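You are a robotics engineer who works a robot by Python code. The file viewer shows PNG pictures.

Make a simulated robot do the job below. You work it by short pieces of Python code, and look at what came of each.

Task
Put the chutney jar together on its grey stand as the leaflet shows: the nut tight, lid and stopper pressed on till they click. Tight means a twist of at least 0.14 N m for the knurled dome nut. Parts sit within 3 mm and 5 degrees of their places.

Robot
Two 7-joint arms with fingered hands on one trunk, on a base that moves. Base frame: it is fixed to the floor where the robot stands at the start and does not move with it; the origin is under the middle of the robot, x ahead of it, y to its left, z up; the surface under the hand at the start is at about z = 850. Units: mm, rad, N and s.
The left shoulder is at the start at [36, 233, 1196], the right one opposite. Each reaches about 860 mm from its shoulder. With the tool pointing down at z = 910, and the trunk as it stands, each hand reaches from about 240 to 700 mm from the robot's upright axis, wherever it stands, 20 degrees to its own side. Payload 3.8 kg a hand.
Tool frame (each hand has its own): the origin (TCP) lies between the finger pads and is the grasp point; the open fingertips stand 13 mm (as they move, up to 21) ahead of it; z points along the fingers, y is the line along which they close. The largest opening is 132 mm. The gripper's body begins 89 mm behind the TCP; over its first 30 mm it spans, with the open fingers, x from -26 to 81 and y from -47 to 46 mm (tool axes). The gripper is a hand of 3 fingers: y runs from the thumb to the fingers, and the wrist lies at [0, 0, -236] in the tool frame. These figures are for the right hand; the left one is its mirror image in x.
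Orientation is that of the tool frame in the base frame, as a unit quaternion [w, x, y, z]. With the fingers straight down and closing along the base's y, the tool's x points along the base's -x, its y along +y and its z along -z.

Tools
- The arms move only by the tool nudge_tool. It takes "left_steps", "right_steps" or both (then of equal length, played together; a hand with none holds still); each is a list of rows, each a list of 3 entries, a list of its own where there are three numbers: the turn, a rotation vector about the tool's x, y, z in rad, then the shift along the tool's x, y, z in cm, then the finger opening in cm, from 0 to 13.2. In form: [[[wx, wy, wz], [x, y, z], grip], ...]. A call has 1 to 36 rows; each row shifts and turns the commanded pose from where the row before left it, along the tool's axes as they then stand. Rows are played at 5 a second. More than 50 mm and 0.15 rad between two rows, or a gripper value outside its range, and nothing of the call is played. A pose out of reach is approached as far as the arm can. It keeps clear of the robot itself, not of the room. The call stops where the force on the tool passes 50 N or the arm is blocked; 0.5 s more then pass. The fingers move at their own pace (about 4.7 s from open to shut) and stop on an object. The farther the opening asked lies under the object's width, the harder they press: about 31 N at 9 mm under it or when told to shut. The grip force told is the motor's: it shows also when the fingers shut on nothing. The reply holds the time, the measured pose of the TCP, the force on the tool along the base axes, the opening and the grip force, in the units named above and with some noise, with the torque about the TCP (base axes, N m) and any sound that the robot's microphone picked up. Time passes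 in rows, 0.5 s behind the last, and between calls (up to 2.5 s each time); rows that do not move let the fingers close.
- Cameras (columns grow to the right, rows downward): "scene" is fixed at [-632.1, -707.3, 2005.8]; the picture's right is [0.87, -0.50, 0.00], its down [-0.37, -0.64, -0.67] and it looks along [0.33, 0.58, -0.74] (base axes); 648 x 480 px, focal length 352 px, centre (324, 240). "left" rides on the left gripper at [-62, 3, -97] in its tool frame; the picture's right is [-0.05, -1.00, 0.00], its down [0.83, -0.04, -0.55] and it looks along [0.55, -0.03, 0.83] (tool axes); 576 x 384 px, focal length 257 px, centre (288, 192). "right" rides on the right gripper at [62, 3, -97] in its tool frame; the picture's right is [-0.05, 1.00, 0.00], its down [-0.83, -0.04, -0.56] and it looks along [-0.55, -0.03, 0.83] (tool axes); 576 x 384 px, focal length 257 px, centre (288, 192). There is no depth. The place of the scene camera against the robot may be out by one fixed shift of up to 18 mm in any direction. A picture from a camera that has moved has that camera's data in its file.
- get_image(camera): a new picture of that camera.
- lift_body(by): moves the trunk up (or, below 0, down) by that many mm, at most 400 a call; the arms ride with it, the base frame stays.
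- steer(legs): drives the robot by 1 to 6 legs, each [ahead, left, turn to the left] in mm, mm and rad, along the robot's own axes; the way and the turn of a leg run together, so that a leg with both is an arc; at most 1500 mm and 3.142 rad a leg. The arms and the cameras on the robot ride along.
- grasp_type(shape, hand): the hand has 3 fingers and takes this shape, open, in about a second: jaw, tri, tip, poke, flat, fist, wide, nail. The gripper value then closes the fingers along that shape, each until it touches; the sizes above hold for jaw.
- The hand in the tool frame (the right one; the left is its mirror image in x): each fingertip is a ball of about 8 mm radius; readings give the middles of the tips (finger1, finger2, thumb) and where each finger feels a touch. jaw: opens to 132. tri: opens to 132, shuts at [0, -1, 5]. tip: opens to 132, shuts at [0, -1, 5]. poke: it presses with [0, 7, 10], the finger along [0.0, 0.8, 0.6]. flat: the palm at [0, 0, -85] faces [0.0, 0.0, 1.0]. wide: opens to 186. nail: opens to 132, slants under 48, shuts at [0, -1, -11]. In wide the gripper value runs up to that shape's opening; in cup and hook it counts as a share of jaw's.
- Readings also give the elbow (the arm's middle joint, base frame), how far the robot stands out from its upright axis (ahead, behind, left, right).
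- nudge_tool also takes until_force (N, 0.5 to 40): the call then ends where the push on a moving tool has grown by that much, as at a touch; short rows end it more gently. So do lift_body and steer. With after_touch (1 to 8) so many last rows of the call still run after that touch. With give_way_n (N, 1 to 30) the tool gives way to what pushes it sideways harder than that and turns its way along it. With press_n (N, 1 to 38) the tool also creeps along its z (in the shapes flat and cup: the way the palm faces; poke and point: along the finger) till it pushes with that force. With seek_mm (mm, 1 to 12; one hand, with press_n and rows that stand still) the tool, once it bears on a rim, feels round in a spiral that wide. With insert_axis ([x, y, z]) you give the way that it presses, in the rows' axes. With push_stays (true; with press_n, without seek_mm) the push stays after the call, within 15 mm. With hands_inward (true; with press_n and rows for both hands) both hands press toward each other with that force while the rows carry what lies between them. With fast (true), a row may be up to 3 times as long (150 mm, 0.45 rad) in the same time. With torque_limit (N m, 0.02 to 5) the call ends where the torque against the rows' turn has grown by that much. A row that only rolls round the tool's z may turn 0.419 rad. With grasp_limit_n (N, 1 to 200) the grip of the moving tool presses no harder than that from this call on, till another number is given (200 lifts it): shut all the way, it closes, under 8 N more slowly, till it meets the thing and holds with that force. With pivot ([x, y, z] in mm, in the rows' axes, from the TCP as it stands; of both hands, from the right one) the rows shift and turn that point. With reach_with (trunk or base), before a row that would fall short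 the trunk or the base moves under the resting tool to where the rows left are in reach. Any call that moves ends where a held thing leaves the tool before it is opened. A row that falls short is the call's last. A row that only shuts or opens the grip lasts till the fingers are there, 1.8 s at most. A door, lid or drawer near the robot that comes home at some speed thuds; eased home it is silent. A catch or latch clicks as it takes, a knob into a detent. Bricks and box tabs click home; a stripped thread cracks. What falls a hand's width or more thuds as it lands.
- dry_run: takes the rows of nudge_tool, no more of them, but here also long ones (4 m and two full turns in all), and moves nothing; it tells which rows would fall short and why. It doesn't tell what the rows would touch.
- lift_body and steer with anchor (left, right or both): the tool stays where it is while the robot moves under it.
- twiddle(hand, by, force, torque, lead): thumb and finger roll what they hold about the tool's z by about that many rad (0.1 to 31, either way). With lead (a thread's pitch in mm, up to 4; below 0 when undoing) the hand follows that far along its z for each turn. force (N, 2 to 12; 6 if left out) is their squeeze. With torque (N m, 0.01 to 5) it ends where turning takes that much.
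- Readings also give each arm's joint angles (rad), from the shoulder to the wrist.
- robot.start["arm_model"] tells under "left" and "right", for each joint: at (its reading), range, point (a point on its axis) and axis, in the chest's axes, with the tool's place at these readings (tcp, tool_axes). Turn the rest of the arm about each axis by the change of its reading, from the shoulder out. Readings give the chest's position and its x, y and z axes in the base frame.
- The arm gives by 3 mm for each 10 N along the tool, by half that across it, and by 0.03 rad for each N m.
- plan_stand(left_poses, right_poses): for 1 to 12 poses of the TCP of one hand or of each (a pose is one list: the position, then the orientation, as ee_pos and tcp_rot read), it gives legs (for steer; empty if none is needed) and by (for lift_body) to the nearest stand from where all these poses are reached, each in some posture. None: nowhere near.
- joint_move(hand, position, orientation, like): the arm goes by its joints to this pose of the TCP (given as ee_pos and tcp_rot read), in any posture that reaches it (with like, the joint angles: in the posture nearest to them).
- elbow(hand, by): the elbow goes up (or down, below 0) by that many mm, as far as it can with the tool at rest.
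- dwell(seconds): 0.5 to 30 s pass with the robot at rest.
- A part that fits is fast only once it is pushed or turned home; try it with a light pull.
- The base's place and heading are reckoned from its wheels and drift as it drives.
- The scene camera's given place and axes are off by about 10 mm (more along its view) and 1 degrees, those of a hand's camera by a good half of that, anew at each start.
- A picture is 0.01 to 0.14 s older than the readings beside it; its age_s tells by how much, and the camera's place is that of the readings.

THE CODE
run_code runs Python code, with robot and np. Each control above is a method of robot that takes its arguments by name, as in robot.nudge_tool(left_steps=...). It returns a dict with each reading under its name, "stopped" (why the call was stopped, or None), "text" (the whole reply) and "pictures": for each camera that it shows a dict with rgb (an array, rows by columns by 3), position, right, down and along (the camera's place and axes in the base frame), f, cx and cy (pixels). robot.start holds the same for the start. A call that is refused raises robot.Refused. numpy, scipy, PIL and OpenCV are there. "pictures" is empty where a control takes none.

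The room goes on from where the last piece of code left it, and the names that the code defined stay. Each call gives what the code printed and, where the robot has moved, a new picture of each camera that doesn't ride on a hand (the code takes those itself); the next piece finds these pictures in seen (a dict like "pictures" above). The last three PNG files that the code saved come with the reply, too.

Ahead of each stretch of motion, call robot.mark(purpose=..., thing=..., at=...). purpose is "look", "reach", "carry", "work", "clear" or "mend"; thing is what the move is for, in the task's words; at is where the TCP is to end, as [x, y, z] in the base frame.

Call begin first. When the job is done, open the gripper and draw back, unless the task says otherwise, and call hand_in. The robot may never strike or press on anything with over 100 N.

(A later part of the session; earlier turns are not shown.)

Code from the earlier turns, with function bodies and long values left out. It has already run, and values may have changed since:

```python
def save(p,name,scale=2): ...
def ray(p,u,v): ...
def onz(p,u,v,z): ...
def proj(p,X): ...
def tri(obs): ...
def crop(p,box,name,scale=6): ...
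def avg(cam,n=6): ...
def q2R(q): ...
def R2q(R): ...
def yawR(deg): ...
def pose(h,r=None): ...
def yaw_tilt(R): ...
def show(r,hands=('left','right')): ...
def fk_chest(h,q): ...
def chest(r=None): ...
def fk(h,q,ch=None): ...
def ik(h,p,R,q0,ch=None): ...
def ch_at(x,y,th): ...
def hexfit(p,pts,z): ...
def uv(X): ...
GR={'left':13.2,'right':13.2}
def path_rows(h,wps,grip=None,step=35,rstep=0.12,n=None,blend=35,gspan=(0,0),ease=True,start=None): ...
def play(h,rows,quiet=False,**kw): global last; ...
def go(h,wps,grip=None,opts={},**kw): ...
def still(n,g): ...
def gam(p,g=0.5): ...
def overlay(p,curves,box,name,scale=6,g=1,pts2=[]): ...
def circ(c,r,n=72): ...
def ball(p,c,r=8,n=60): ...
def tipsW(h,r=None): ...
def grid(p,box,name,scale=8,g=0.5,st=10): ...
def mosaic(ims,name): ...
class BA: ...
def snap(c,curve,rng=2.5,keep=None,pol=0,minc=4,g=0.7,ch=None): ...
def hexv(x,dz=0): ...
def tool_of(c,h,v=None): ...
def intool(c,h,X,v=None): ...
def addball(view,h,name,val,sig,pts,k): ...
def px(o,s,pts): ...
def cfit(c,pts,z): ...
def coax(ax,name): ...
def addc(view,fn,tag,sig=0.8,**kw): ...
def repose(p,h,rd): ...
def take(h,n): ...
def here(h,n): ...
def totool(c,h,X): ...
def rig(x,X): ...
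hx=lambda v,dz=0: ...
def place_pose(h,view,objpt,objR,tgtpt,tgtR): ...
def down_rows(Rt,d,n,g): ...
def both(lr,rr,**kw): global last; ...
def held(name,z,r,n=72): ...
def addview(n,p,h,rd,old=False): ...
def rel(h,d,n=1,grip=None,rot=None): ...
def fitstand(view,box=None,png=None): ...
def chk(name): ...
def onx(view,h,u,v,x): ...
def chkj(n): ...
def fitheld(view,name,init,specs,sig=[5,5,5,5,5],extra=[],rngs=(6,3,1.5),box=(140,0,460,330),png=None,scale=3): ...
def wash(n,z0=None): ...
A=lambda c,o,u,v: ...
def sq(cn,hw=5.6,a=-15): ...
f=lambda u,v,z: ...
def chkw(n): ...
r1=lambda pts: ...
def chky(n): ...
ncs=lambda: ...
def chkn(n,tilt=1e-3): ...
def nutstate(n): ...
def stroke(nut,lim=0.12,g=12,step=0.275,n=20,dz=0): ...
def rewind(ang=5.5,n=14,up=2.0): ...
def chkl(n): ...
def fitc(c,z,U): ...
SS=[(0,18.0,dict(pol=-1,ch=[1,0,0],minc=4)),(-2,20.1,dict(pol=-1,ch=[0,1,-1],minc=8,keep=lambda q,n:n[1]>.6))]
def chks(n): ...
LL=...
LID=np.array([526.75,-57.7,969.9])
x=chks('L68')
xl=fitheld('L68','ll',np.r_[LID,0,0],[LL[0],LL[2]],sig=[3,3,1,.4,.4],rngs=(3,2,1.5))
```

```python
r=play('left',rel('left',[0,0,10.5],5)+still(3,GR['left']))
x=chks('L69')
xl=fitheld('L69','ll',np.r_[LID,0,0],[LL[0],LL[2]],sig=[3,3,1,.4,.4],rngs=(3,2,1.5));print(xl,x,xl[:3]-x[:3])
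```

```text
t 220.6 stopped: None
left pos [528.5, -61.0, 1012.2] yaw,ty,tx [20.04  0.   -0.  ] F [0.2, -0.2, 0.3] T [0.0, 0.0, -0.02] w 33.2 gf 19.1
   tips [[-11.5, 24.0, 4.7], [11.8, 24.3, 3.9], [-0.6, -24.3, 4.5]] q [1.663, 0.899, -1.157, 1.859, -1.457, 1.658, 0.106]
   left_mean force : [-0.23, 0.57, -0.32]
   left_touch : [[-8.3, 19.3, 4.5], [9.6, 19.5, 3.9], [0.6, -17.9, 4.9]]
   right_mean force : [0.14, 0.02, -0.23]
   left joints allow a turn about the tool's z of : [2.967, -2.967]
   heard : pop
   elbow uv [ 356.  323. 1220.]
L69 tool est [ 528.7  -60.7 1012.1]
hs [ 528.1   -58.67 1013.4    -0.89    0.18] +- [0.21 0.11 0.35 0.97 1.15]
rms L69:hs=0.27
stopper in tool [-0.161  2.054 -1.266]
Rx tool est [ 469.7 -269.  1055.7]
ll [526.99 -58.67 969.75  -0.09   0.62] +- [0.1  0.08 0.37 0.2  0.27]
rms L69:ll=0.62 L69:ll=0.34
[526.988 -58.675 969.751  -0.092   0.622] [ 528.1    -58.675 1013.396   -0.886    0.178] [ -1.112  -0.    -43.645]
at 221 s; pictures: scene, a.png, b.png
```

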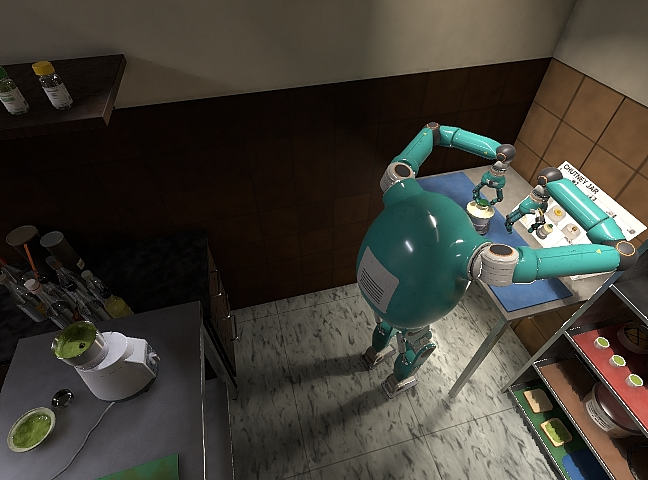

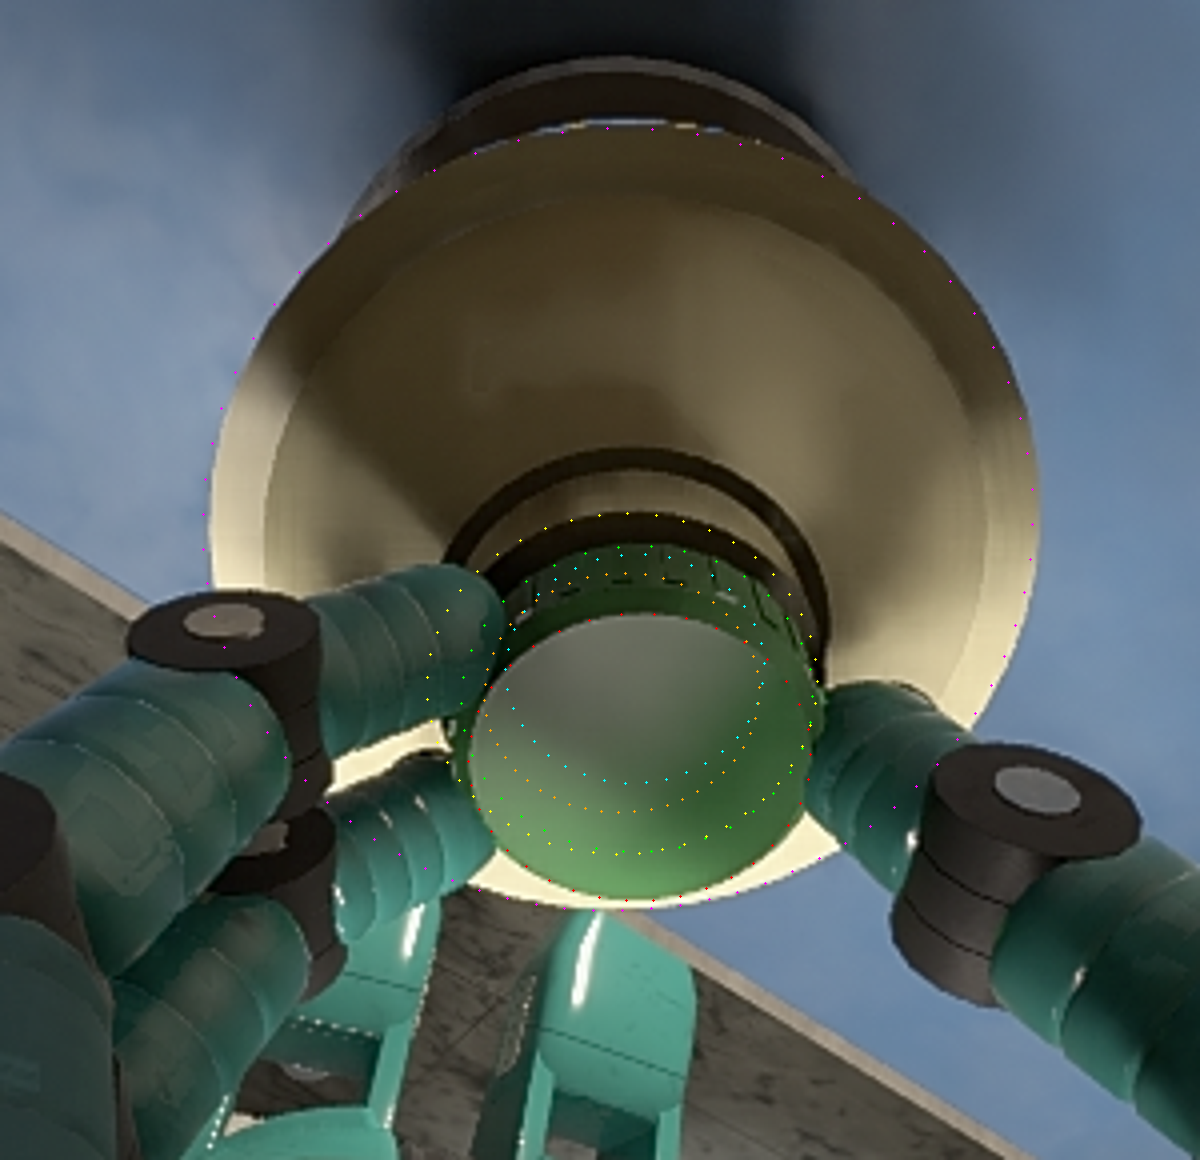

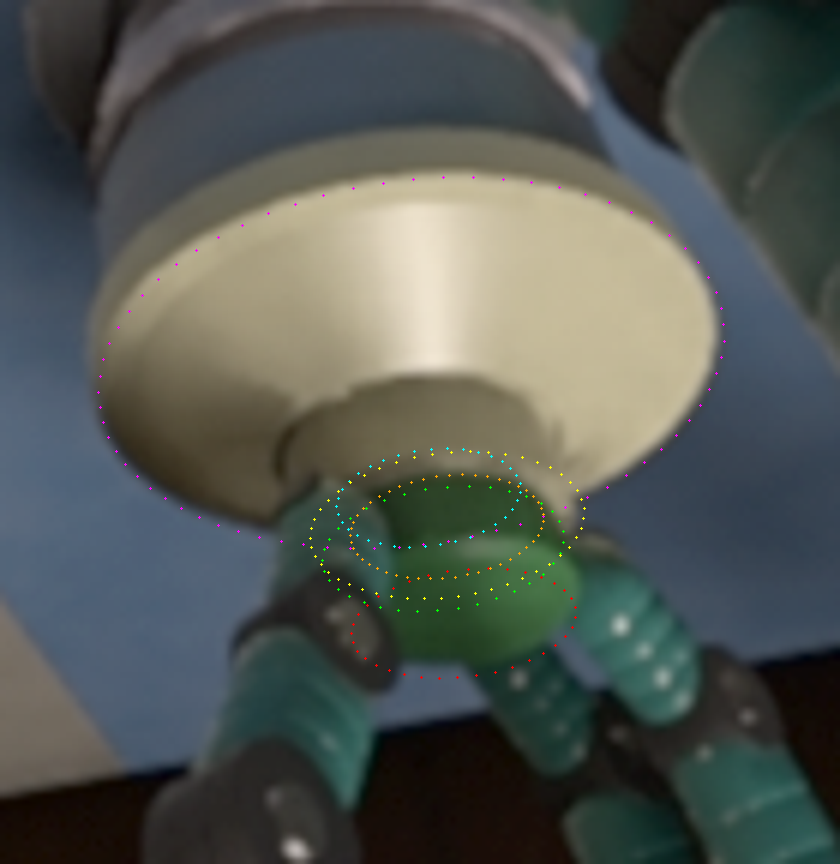

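```python
robot.mark(purpose='mend',thing='stopper',at=[527.8,-60.5,1012.0])
r=play('left',rel('left',[0,0,14],4))
x=chks('L70')
xl=fitheld('L70','ll',np.r_[LID,0,0],[LL[0],LL[2]],sig=[3,3,1,.4,.4],rngs=(3,2,1.5));print(xl,x,xl[:3]-x[:3])
```

```text
t 221.9 stopped: None
left pos [528.2, -59.9, 1023.9] yaw,ty,tx [20.04  0.   -0.  ] F [-0.1, 0.0, -0.7] T [0.0, -0.01, 0.03] w 33.1 gf 18.2
   tips [[-11.5, 24.0, 4.7], [11.8, 24.3, 3.9], [-0.6, -24.3, 4.5]] q [1.681, 0.904, -1.143, 1.85, -1.433, 1.677, 0.101]
   left_touch : [[-9.2, 18.9, 5.2], [10.0, 19.1, 4.2], [0.2, -17.8, 4.2]]
   left joints allow a turn about the tool's z of : [2.967, -2.967]
   elbow uv [ 358.  322. 1223.]
L70 tool est [ 528.6  -59.6 1024.5]
hs [ 528.13  -57.7  1025.63   -0.69   -0.16] +- [0.21 0.11 0.34 0.92 1.14]
rms L70:hs=0.25
stopper in tool [-0.177  2.008 -1.144]
Rx tool est [ 469.3 -269.3 1055.1]
ll [526.86 -58.42 969.56  -0.08   0.37] +- [0.11 0.09 0.39 0.21 0.28]
rms L70:ll=0.46 L70:ll=0.25
[526.862 -58.423 969.561  -0.078   0.366] [ 528.126  -57.7   1025.625   -0.693   -0.165] [ -1.265  -0.724 -56.064]
at 222 s; pictures: scene, a.png, b.png
```

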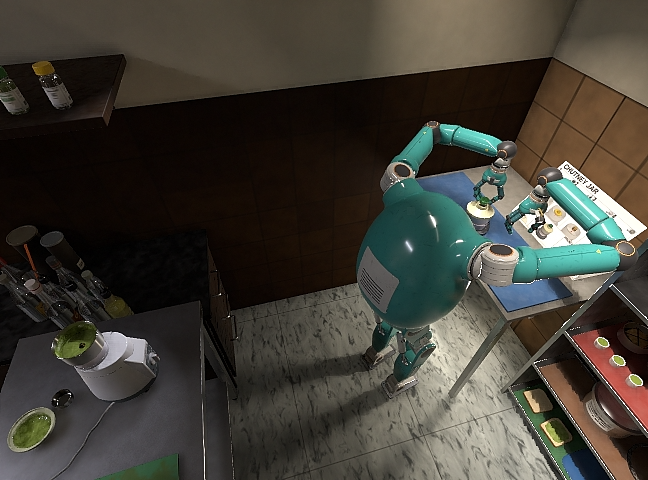

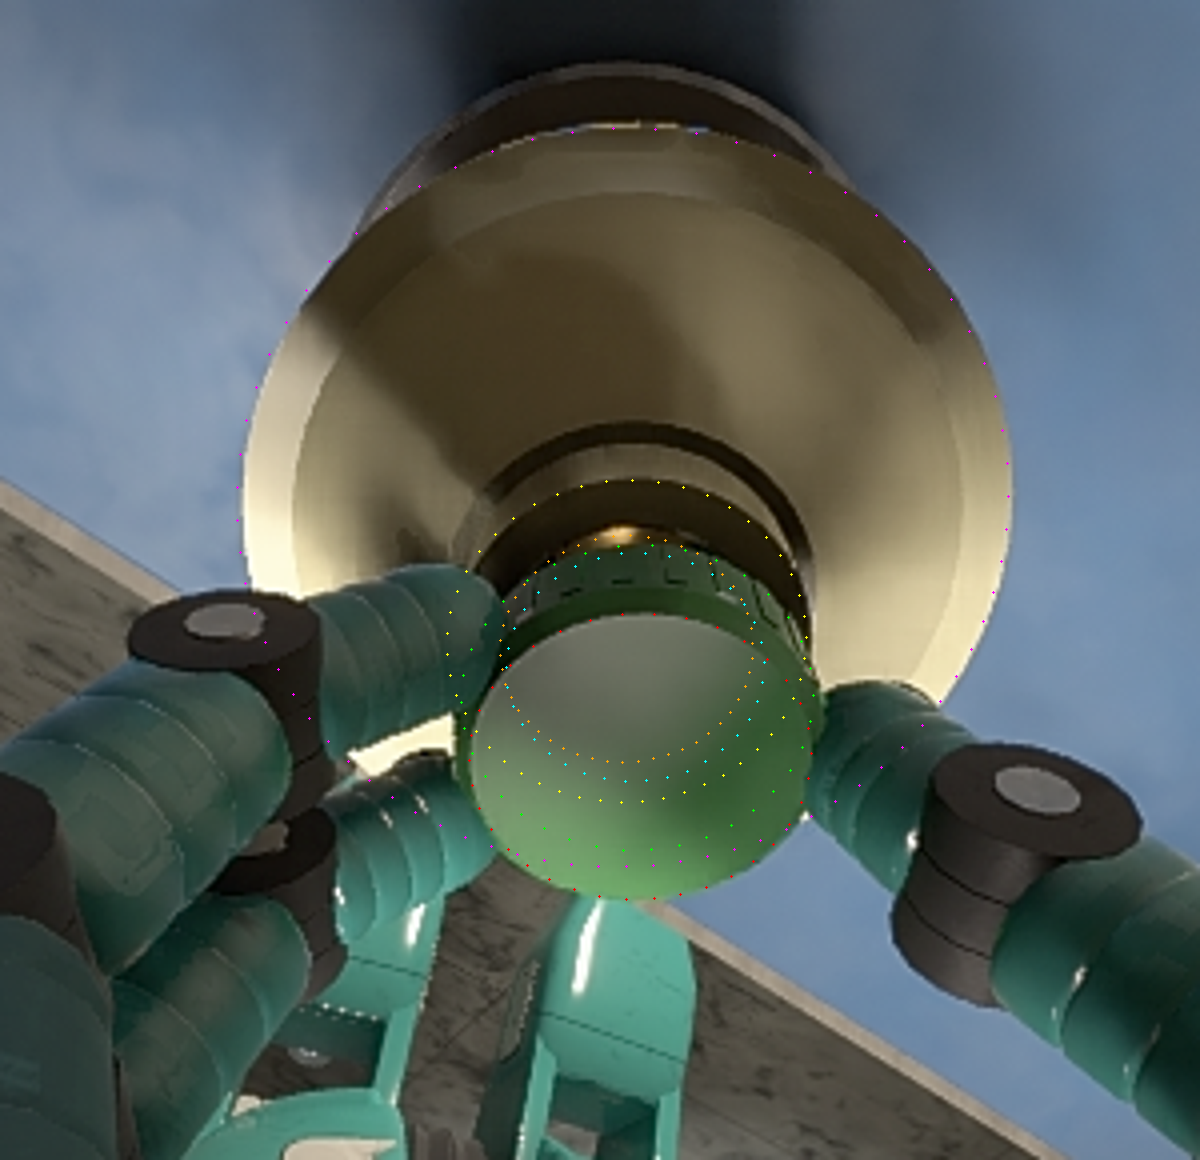

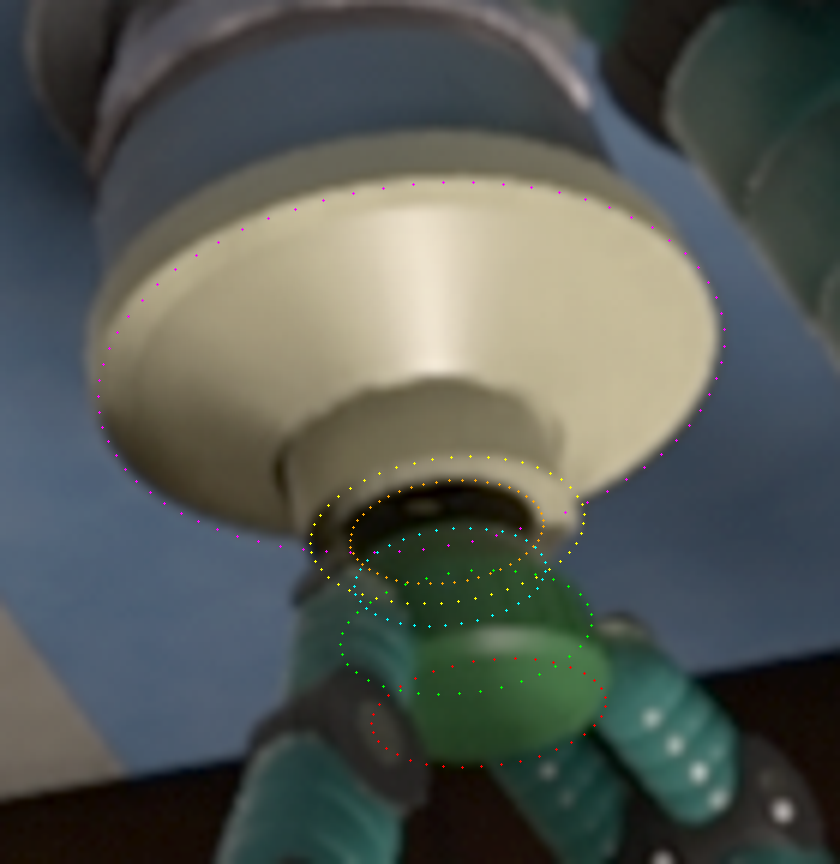

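```python
r=play('left',rel('left',[-0.6,-0.6,-2.5],1)+rel('left',[0,0,-14],7),until_force=3)
x=chks('L71')
xl=fitheld('L71','ll',np.r_[LID,0,0],[LL[0],LL[2]],sig=[3,3,1,.4,.4],rngs=(3,2,1.5));print(xl,x,xl[:3]-x[:3])
if x[2]-xl[2]<45:
    r=play('left',still(1,4.6))
    x=chks('L72')
    xl=fitheld('L72','ll',np.r_[LID,0,0],[LL[0],LL[2]],sig=[3,3,1,.4,.4],rngs=(3,2,1.5));print(xl,x,xl[:3]-x[:3])
```

```text
t 224.2 stopped: stopped in row 8 (left hand): the force on the tool changed by as much as was asked; the commanded pose now lies on the row's line, as far along as the tool got
left pos [528.0, -60.7, 1010.6] yaw,ty,tx [20.04  0.02  0.11] F [1.0, 0.5, 0.1] T [0.01, 0.0, -0.01] w 33.0 gf 16.9
   tips [[-11.5, 24.0, 4.7], [12.0, 24.5, 5.5], [-0.6, -24.3, 4.5]] q [1.662, 0.897, -1.155, 1.859, -1.457, 1.66, 0.108]
   left_touch : [[-9.0, 19.2, 4.8], [9.3, 19.0, 4.1], [0.1, -18.8, 4.3]]
   left joints allow a turn about the tool's z of : [2.967, -2.967]
   stopped in row 8 (left hand) : the force on the tool changed by as much as was asked; the commanded pose now lies on the row's line, as far along as the tool got
   elbow uv [ 355.  322. 1218.]
L71 tool est [ 528.   -60.7 1011.2]
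hs [ 527.54  -59.15 1012.14    0.22   -0.59] +- [0.23 0.12 0.36 1.   1.19]
rms L71:hs=0.19
stopper in tool [-0.074  1.636 -0.929]
Rx tool est [ 468.7 -269.1 1054.8]
ll [527.   -58.9  969.4   -0.04   0.75] +- [0.09 0.08 0.37 0.2  0.27]
rms L71:ll=0.55 L71:ll=0.43
[527.001 -58.896 969.398  -0.04    0.747] [ 527.541  -59.152 1012.139    0.221   -0.591] [ -0.54    0.256 -42.741]
t 225.3 stopped: None
left pos [528.0, -60.8, 1010.5] yaw,ty,tx [20.04  0.   -0.  ] F [1.1, 0.1, -0.2] T [0.02, 0.02, -0.02] w 46.0 gf 0.1
   tips [[-11.1, 30.9, 4.4], [12.0, 29.8, 4.9], [-0.2, -31.7, 4.2]] q [1.66, 0.897, -1.155, 1.861, -1.457, 1.658, 0.108]
   left_mean force : [0.25, 0.42, 0.13]
   right_mean force : [-0.08, -0.19, -0.21]
   left joints allow a turn about the tool's z of : [2.967, -2.967]
   elbow uv [ 355.  322. 1218.]
L72 tool est [ 527.9  -60.9 1011. ]
hs [ 527.58  -59.03 1011.82   -0.18   -0.18] +- [0.4  0.13 0.84 1.42 1.31]
rms L72:hs=0.13
stopper in tool [-0.328  1.853 -0.844]
Rx tool est [ 468.8 -269.3 1054.9]
ll [526.88 -59.   969.16  -0.1    0.57] +- [0.1  0.09 0.35 0.19 0.27]
rms L72:ll=0.43 L72:ll=0.14
[526.882 -59.002 969.161  -0.097   0.573] [ 527.582  -59.033 1011.817   -0.184   -0.176] [ -0.7     0.031 -42.655]
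at 225 s; pictures: scene, a.png, b.png
```

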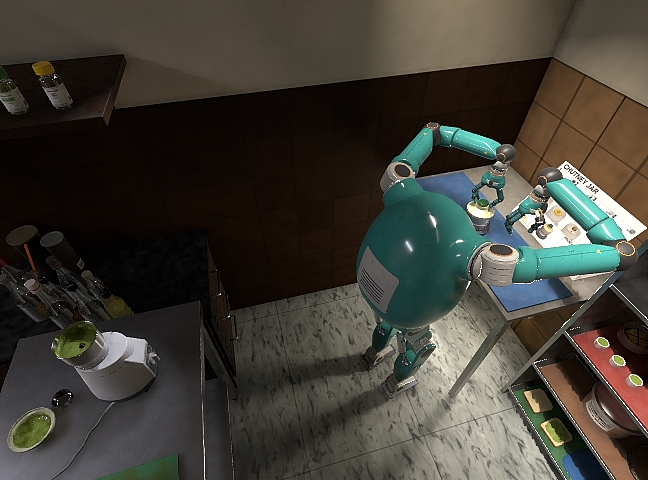

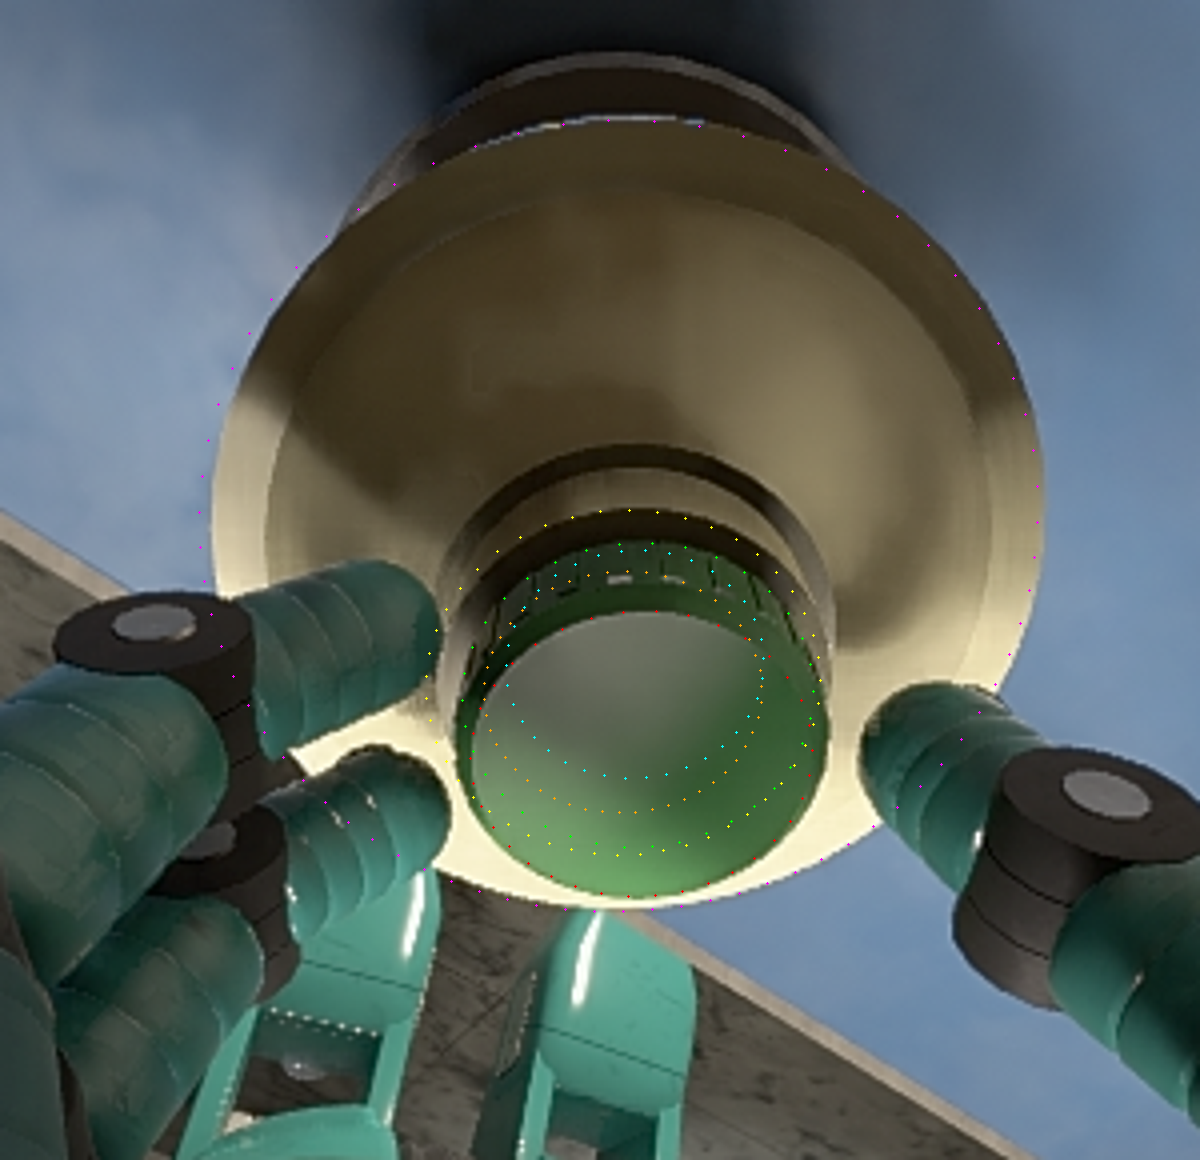

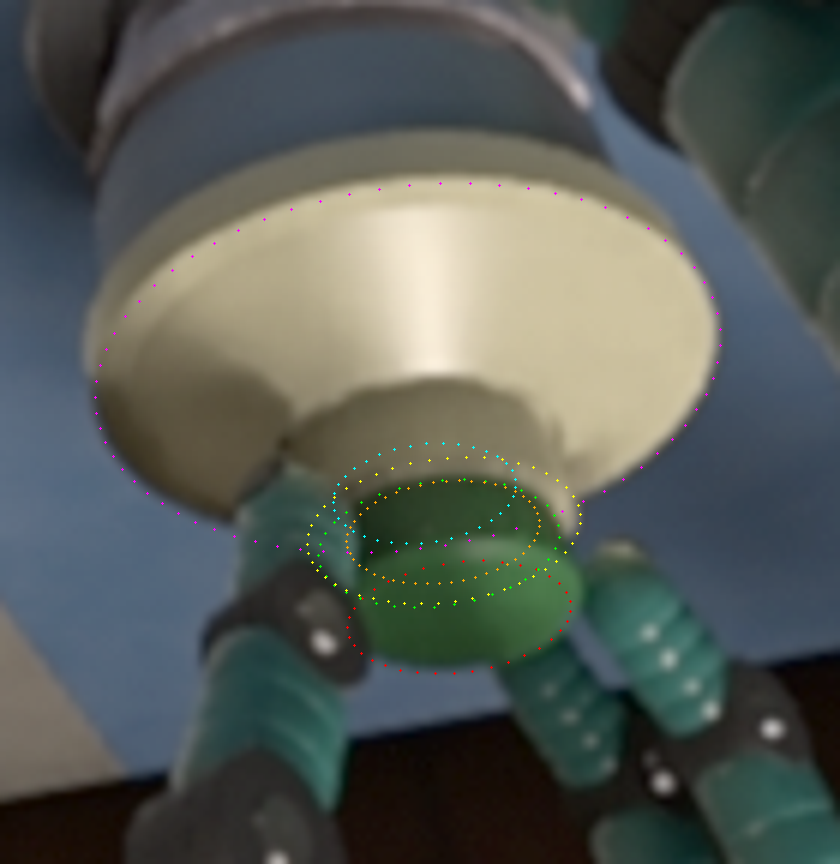

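```python
r=play('left',rel('left',[0,0,1.8],1)+still(1,2.8)+still(2,2.8),grasp_limit_n=18)
soff=np.array([0,1.9,0.8])
x=chks('L73')
xl=fitheld('L73','ll',np.r_[LID,0,0],[LL[0],LL[2]],sig=[3,3,1,.4,.4],rngs=(3,2,1.5));print(xl,x,xl[:3]-x[:3])
```

```text
t 227.0 stopped: None
left pos [526.6, -60.4, 1012.0] yaw,ty,tx [20.04  0.   -0.  ] F [-0.3, 0.1, 0.4] T [0.03, 0.0, 0.01] w 33.3 gf 17.9
   tips [[-12.7, 24.4, 5.4], [11.1, 24.8, 5.5], [-0.3, -24.1, 2.8]] q [1.662, 0.897, -1.154, 1.859, -1.456, 1.66, 0.108]
   left_mean force : [-0.35, -0.41, -0.25]
   left_touch : [[-8.1, 19.6, 5.6], [9.3, 19.0, 5.0], [0.2, -17.2, 3.6]]
   right_mean force : [0.08, 0.17, 0.0]
   left joints allow a turn about the tool's z of : [2.967, -2.967]
   elbow uv [ 355.  325. 1220.]
L73 tool est [ 527.1  -60.6 1012.3]
hs [ 526.75  -58.2  1012.73   -0.71   -0.44] +- [0.19 0.11 0.34 0.84 1.14]
rms L73:hs=0.18
stopper in tool [-0.477  2.416 -0.41 ]
Rx tool est [ 468.8 -269.4 1054.8]
ll [526.18 -58.72 969.63   0.06   0.51] +- [0.11 0.1  0.37 0.21 0.28]
rms L73:ll=0.46 L73:ll=0.23
[526.177 -58.72  969.633   0.057   0.513] [ 526.754  -58.203 1012.73    -0.711   -0.439] [ -0.577  -0.517 -43.097]
at 227 s; pictures: scene, a.png, b.png
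```

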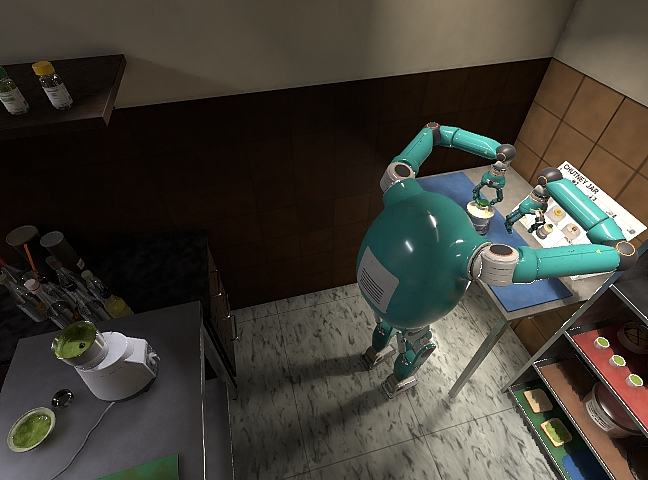

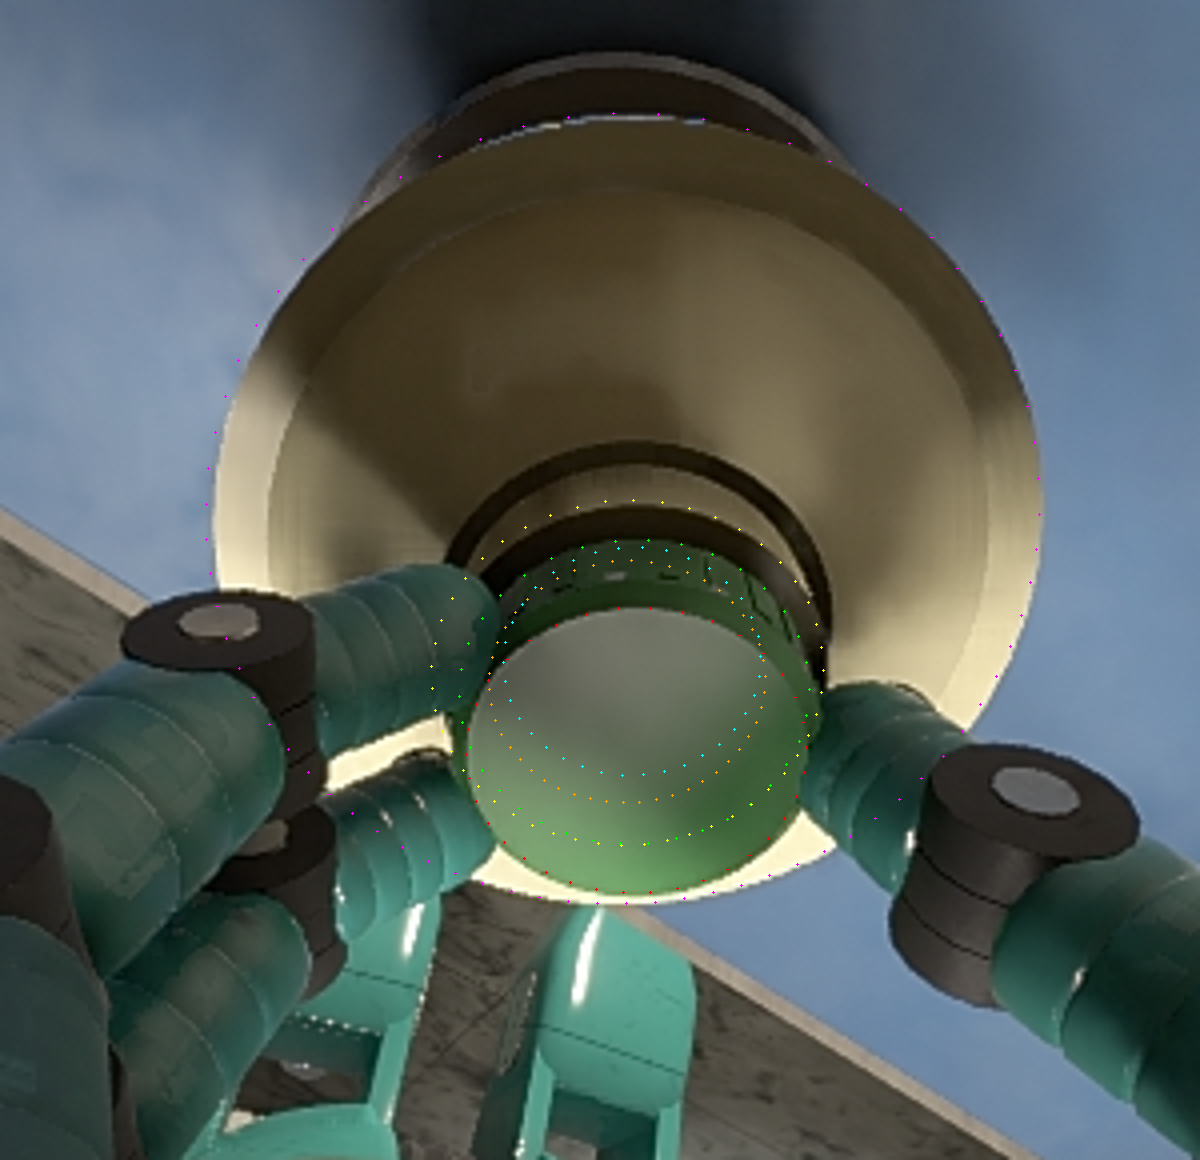

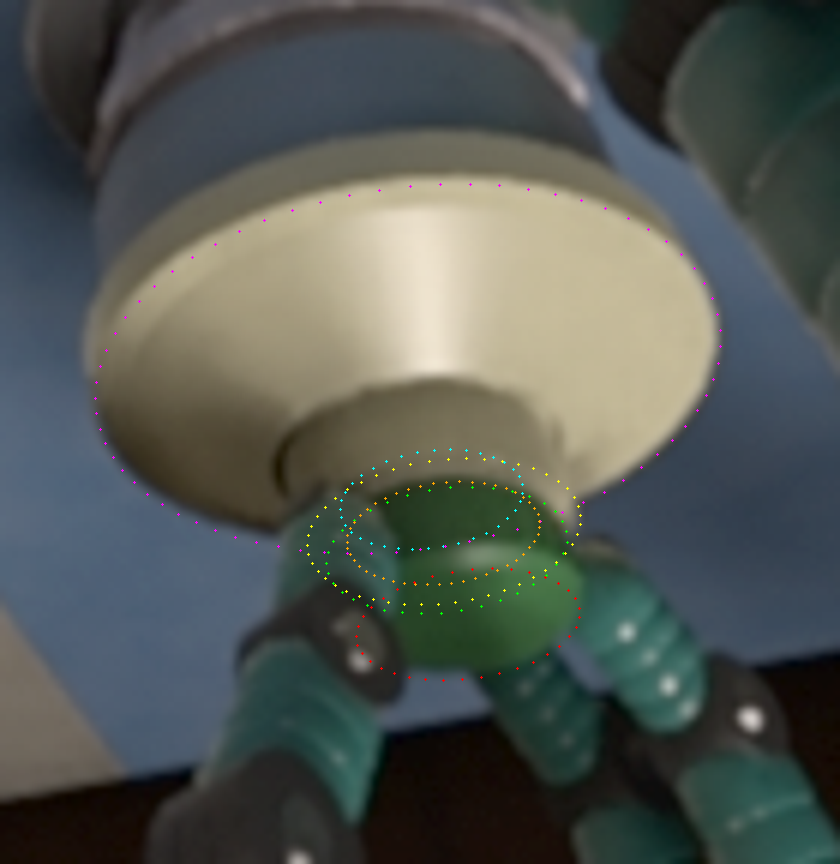

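```python
robot.mark(purpose='work',thing='stopper',at=[527.3,-60.4,1010.5])
soff=np.array([-.4,2.3,-0.5])
r=play('left',still(8,GR['left']),press_n=16)
x=chks('L74')
xl=fitheld('L74','ll',np.r_[LID,0,0],[LL[0],LL[2]],sig=[3,3,1,.4,.4],rngs=(3,2,1.5));print(xl,x,xl[:3]-x[:3])
```

```text
t 228.8 stopped: None
left pos [527.7, -61.5, 1008.5] yaw,ty,tx [20.15 -0.21  0.15] F [-0.8, 2.2, 15.1] T [0.15, 0.06, 0.01] w 34.3 gf 18.0
   tips [[-12.3, 25.3, 3.7], [11.9, 24.0, 4.1], [-0.5, -22.9, 3.0]] q [1.656, 0.894, -1.157, 1.859, -1.466, 1.656, 0.108]
   left_mean force : [-0.36, 1.18, 13.85]
   left_touch : [[-9.1, 19.8, 5.6], [8.9, 20.6, 6.0], [0.1, -17.2, 3.2]]
   right_mean force : [0.08, -0.05, -0.24]
   left joints allow a turn about the tool's z of : [2.967, -2.793]
   heard : snap
   elbow uv [ 358.  323. 1217.]
L74 tool est [ 528.   -61.4 1008.9]
hs [ 527.45  -59.   1010.83   -0.58    0.02] +- [0.22 0.11 0.36 1.1  1.19]
rms L74:hs=0.16
stopper in tool [-0.347  2.426 -1.906]
Rx tool est [ 468.3 -269.2 1054.9]
ll [526.73 -59.32 969.36   0.13   0.51] +- [0.1  0.1  0.38 0.22 0.28]
rms L74:ll=0.35 L74:ll=0.51
[526.728 -59.32  969.359   0.134   0.505] [ 527.448  -58.997 1010.835   -0.583    0.024] [ -0.72   -0.323 -41.476]
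at 229 s; pictures: scene, a.png, b.png
```

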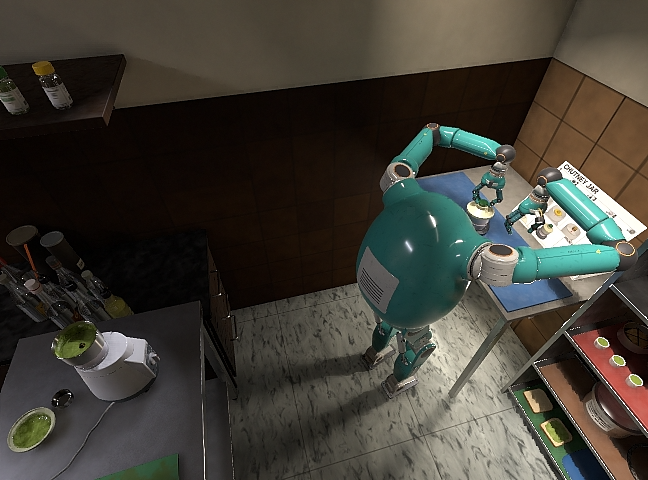

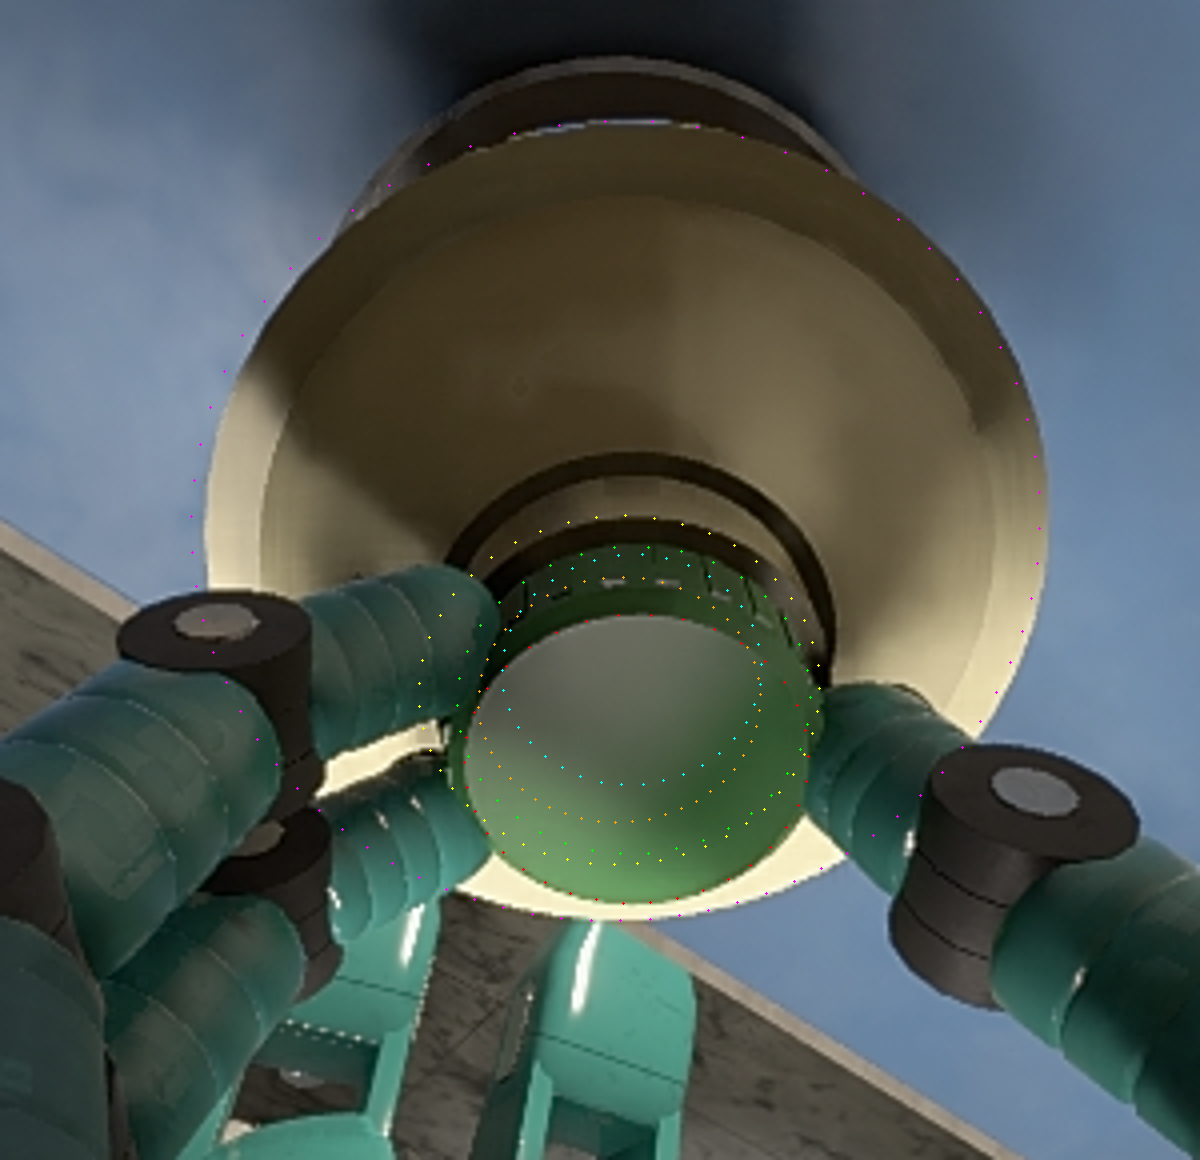

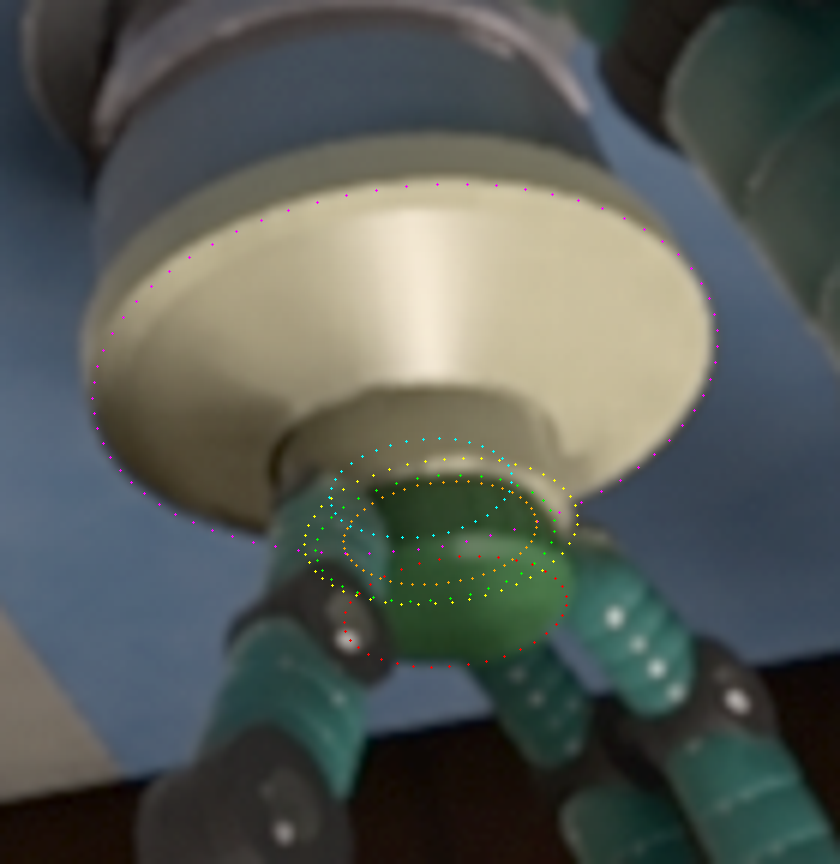

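```python
rows=rel('left',[0,0,2.4],2,grip=4.6)+rel('left',[0,0.3,6.4],2,grip=4.6)
r=play('left',rows)
x=chks('L75')
xl=fitheld('L75','ll',np.r_[LID,0,0],[LL[0],LL[2]],sig=[3,3,1,.4,.4],rngs=(3,2,1.5));print(xl,x,xl[:3]-x[:3])
```

```text
t 230.1 stopped: None
left pos [527.3, -60.4, 1011.1] yaw,ty,tx [20.04 -0.11  0.02] F [-0.7, 0.8, 0.0] T [0.0, 0.02, 0.0] w 45.5 gf 0.1
   tips [[-12.6, 30.7, 5.2], [12.2, 30.1, 5.3], [-0.2, -30.8, 4.3]] q [1.66, 0.897, -1.152, 1.862, -1.457, 1.66, 0.11]
   left joints allow a turn about the tool's z of : [2.967, -2.967]
   elbow uv [ 356.  321. 1219.]
L75 tool est [ 527.3  -60.7 1011.4]
hs [ 527.52  -58.47 1011.18   -0.16   -0.18] +- [0.24 0.12 0.4  1.12 1.25]
rms L75:hs=0.15
stopper in tool [-0.974  2.021  0.264]
Rx tool est [ 469.4 -268.9 1055.8]
ll [526.6  -58.92 969.52  -0.16   0.53] +- [0.1  0.09 0.37 0.19 0.28]
rms L75:ll=0.52 L75:ll=0.28
[526.599 -58.918 969.516  -0.163   0.53 ] [ 527.518  -58.468 1011.181   -0.159   -0.183] [ -0.919  -0.45  -41.665]
at 230 s; pictures: scene, a.png, b.png
```

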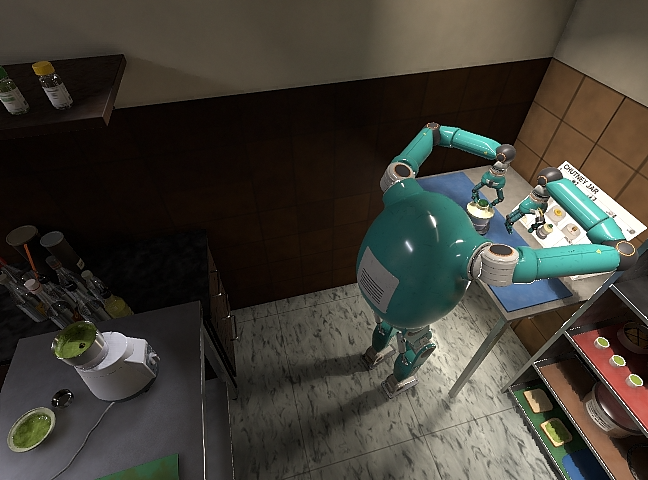

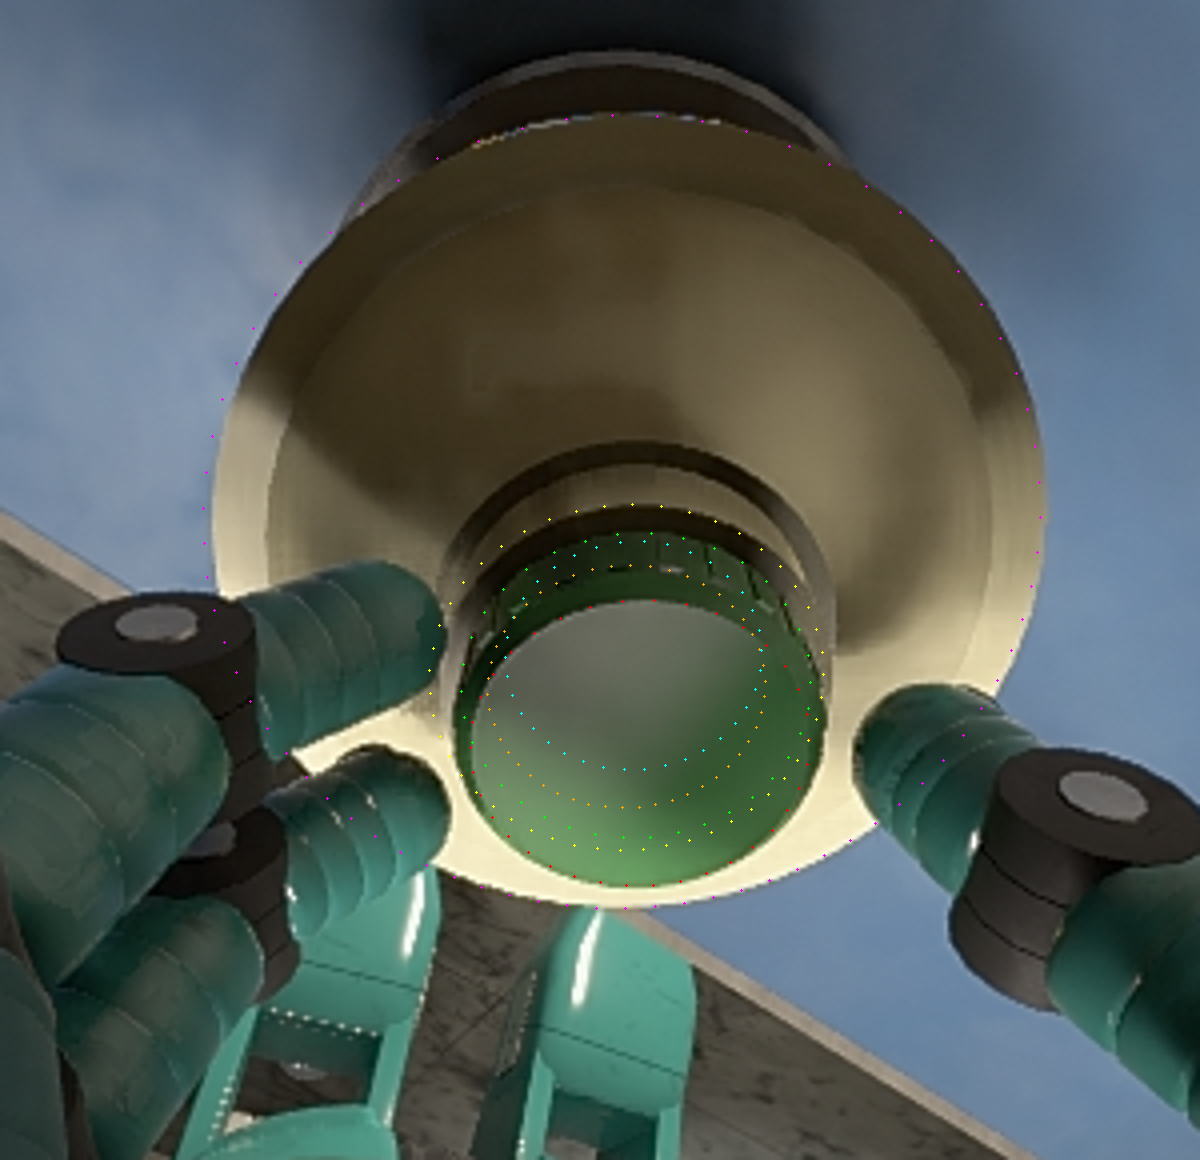

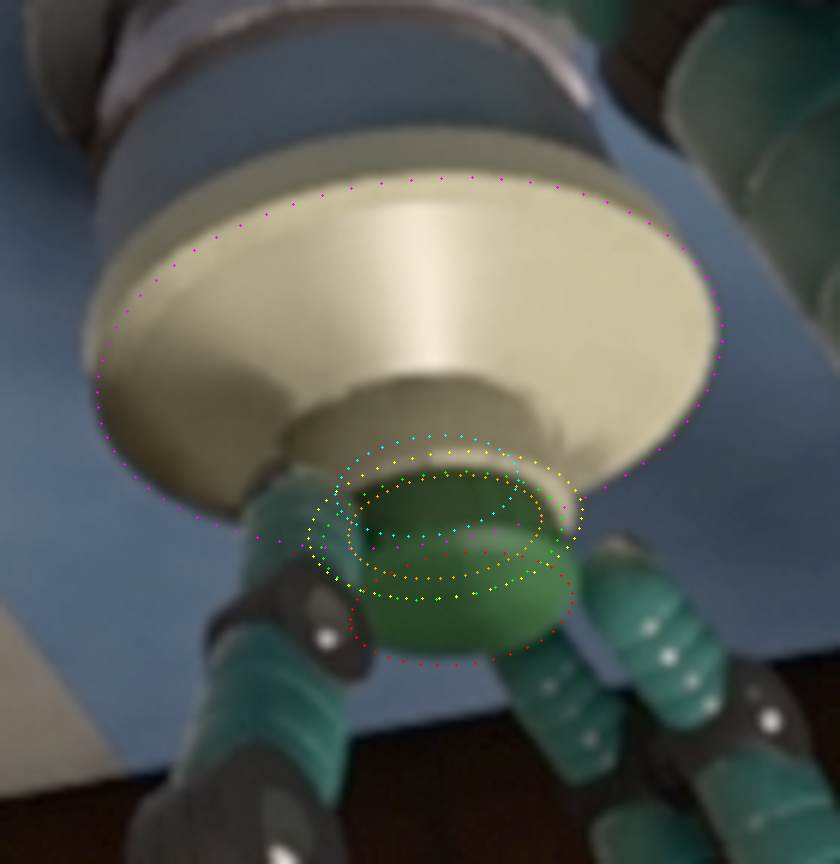

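```python
soff=np.array([-.9,2.1,0.3])
r=play('left',still(2,2.8),grasp_limit_n=9)
r=play('left',rel('left',[0,0,2.5],2)+still(3,2.8))
x=chks('L76')
xl=fitheld('L76','ll',np.r_[LID,0,0],[LL[0],LL[2]],sig=[3,3,1.5,.4,.4],rngs=(3,2,1.5));print(xl,x,xl[:3]-x[:3])
```

```text
t 231.3 stopped: None
left pos [527.2, -59.8, 1010.7] yaw,ty,tx [20.04 -0.11  0.02] F [-0.2, 0.0, 0.6] T [0.01, -0.03, 0.04] w 34.3 gf 9.3
   tips [[-11.6, 25.6, 4.6], [11.3, 25.2, 5.8], [-0.1, -24.6, 3.8]] q [1.658, 0.897, -1.154, 1.861, -1.459, 1.66, 0.11]
   left_mean force : [0.05, 0.16, 0.14]
   left_touch : [[-9.1, 19.8, 5.1], [8.7, 19.4, 5.4], [-0.1, -18.3, 3.9]]
   right_mean force : [0.07, -0.21, 0.12]
   left joints allow a turn about the tool's z of : [2.967, -2.967]
   elbow uv [ 356.  321. 1219.]
t 232.4 stopped: None
left pos [526.8, -61.2, 1012.6] yaw,ty,tx [20.04 -0.11  0.02] F [0.0, -0.5, -1.8] T [0.03, 0.01, 0.0] w 34.3 gf 9.1
   tips [[-11.6, 25.6, 4.6], [11.3, 25.2, 5.8], [0.5, -25.6, 4.0]] q [1.662, 0.897, -1.152, 1.861, -1.456, 1.662, 0.108]
   left_mean force : [0.38, 0.17, -2.04]
   left_touch : [[-9.2, 18.3, 5.4], [8.9, 18.6, 4.7], [-0.3, -17.6, 3.7]]
   right_mean force : [0.39, -0.45, -0.1]
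   left joints allow a turn about the tool's z of : [2.967, -2.967]
   elbow uv [ 356.  321. 1219.]
L76 tool est [ 527.4  -60.8 1012.2]
hs [ 527.51  -58.65 1012.6    -0.94    0.32] +- [0.22 0.11 0.36 1.   1.23]
rms L76:hs=0.19
stopper in tool [-0.81   1.984 -0.39 ]
Rx tool est [ 469.7 -268.8 1055.7]
ll [526.66 -59.31 970.52  -0.2    0.43] +- [0.1  0.09 0.39 0.21 0.28]
rms L76:ll=0.46 L76:ll=0.28
[526.66  -59.308 970.521  -0.201   0.43 ] [ 527.513  -58.647 1012.601   -0.936    0.323] [ -0.853  -0.661 -42.079]
at 232 s; pictures: scene, a.png, b.png
```

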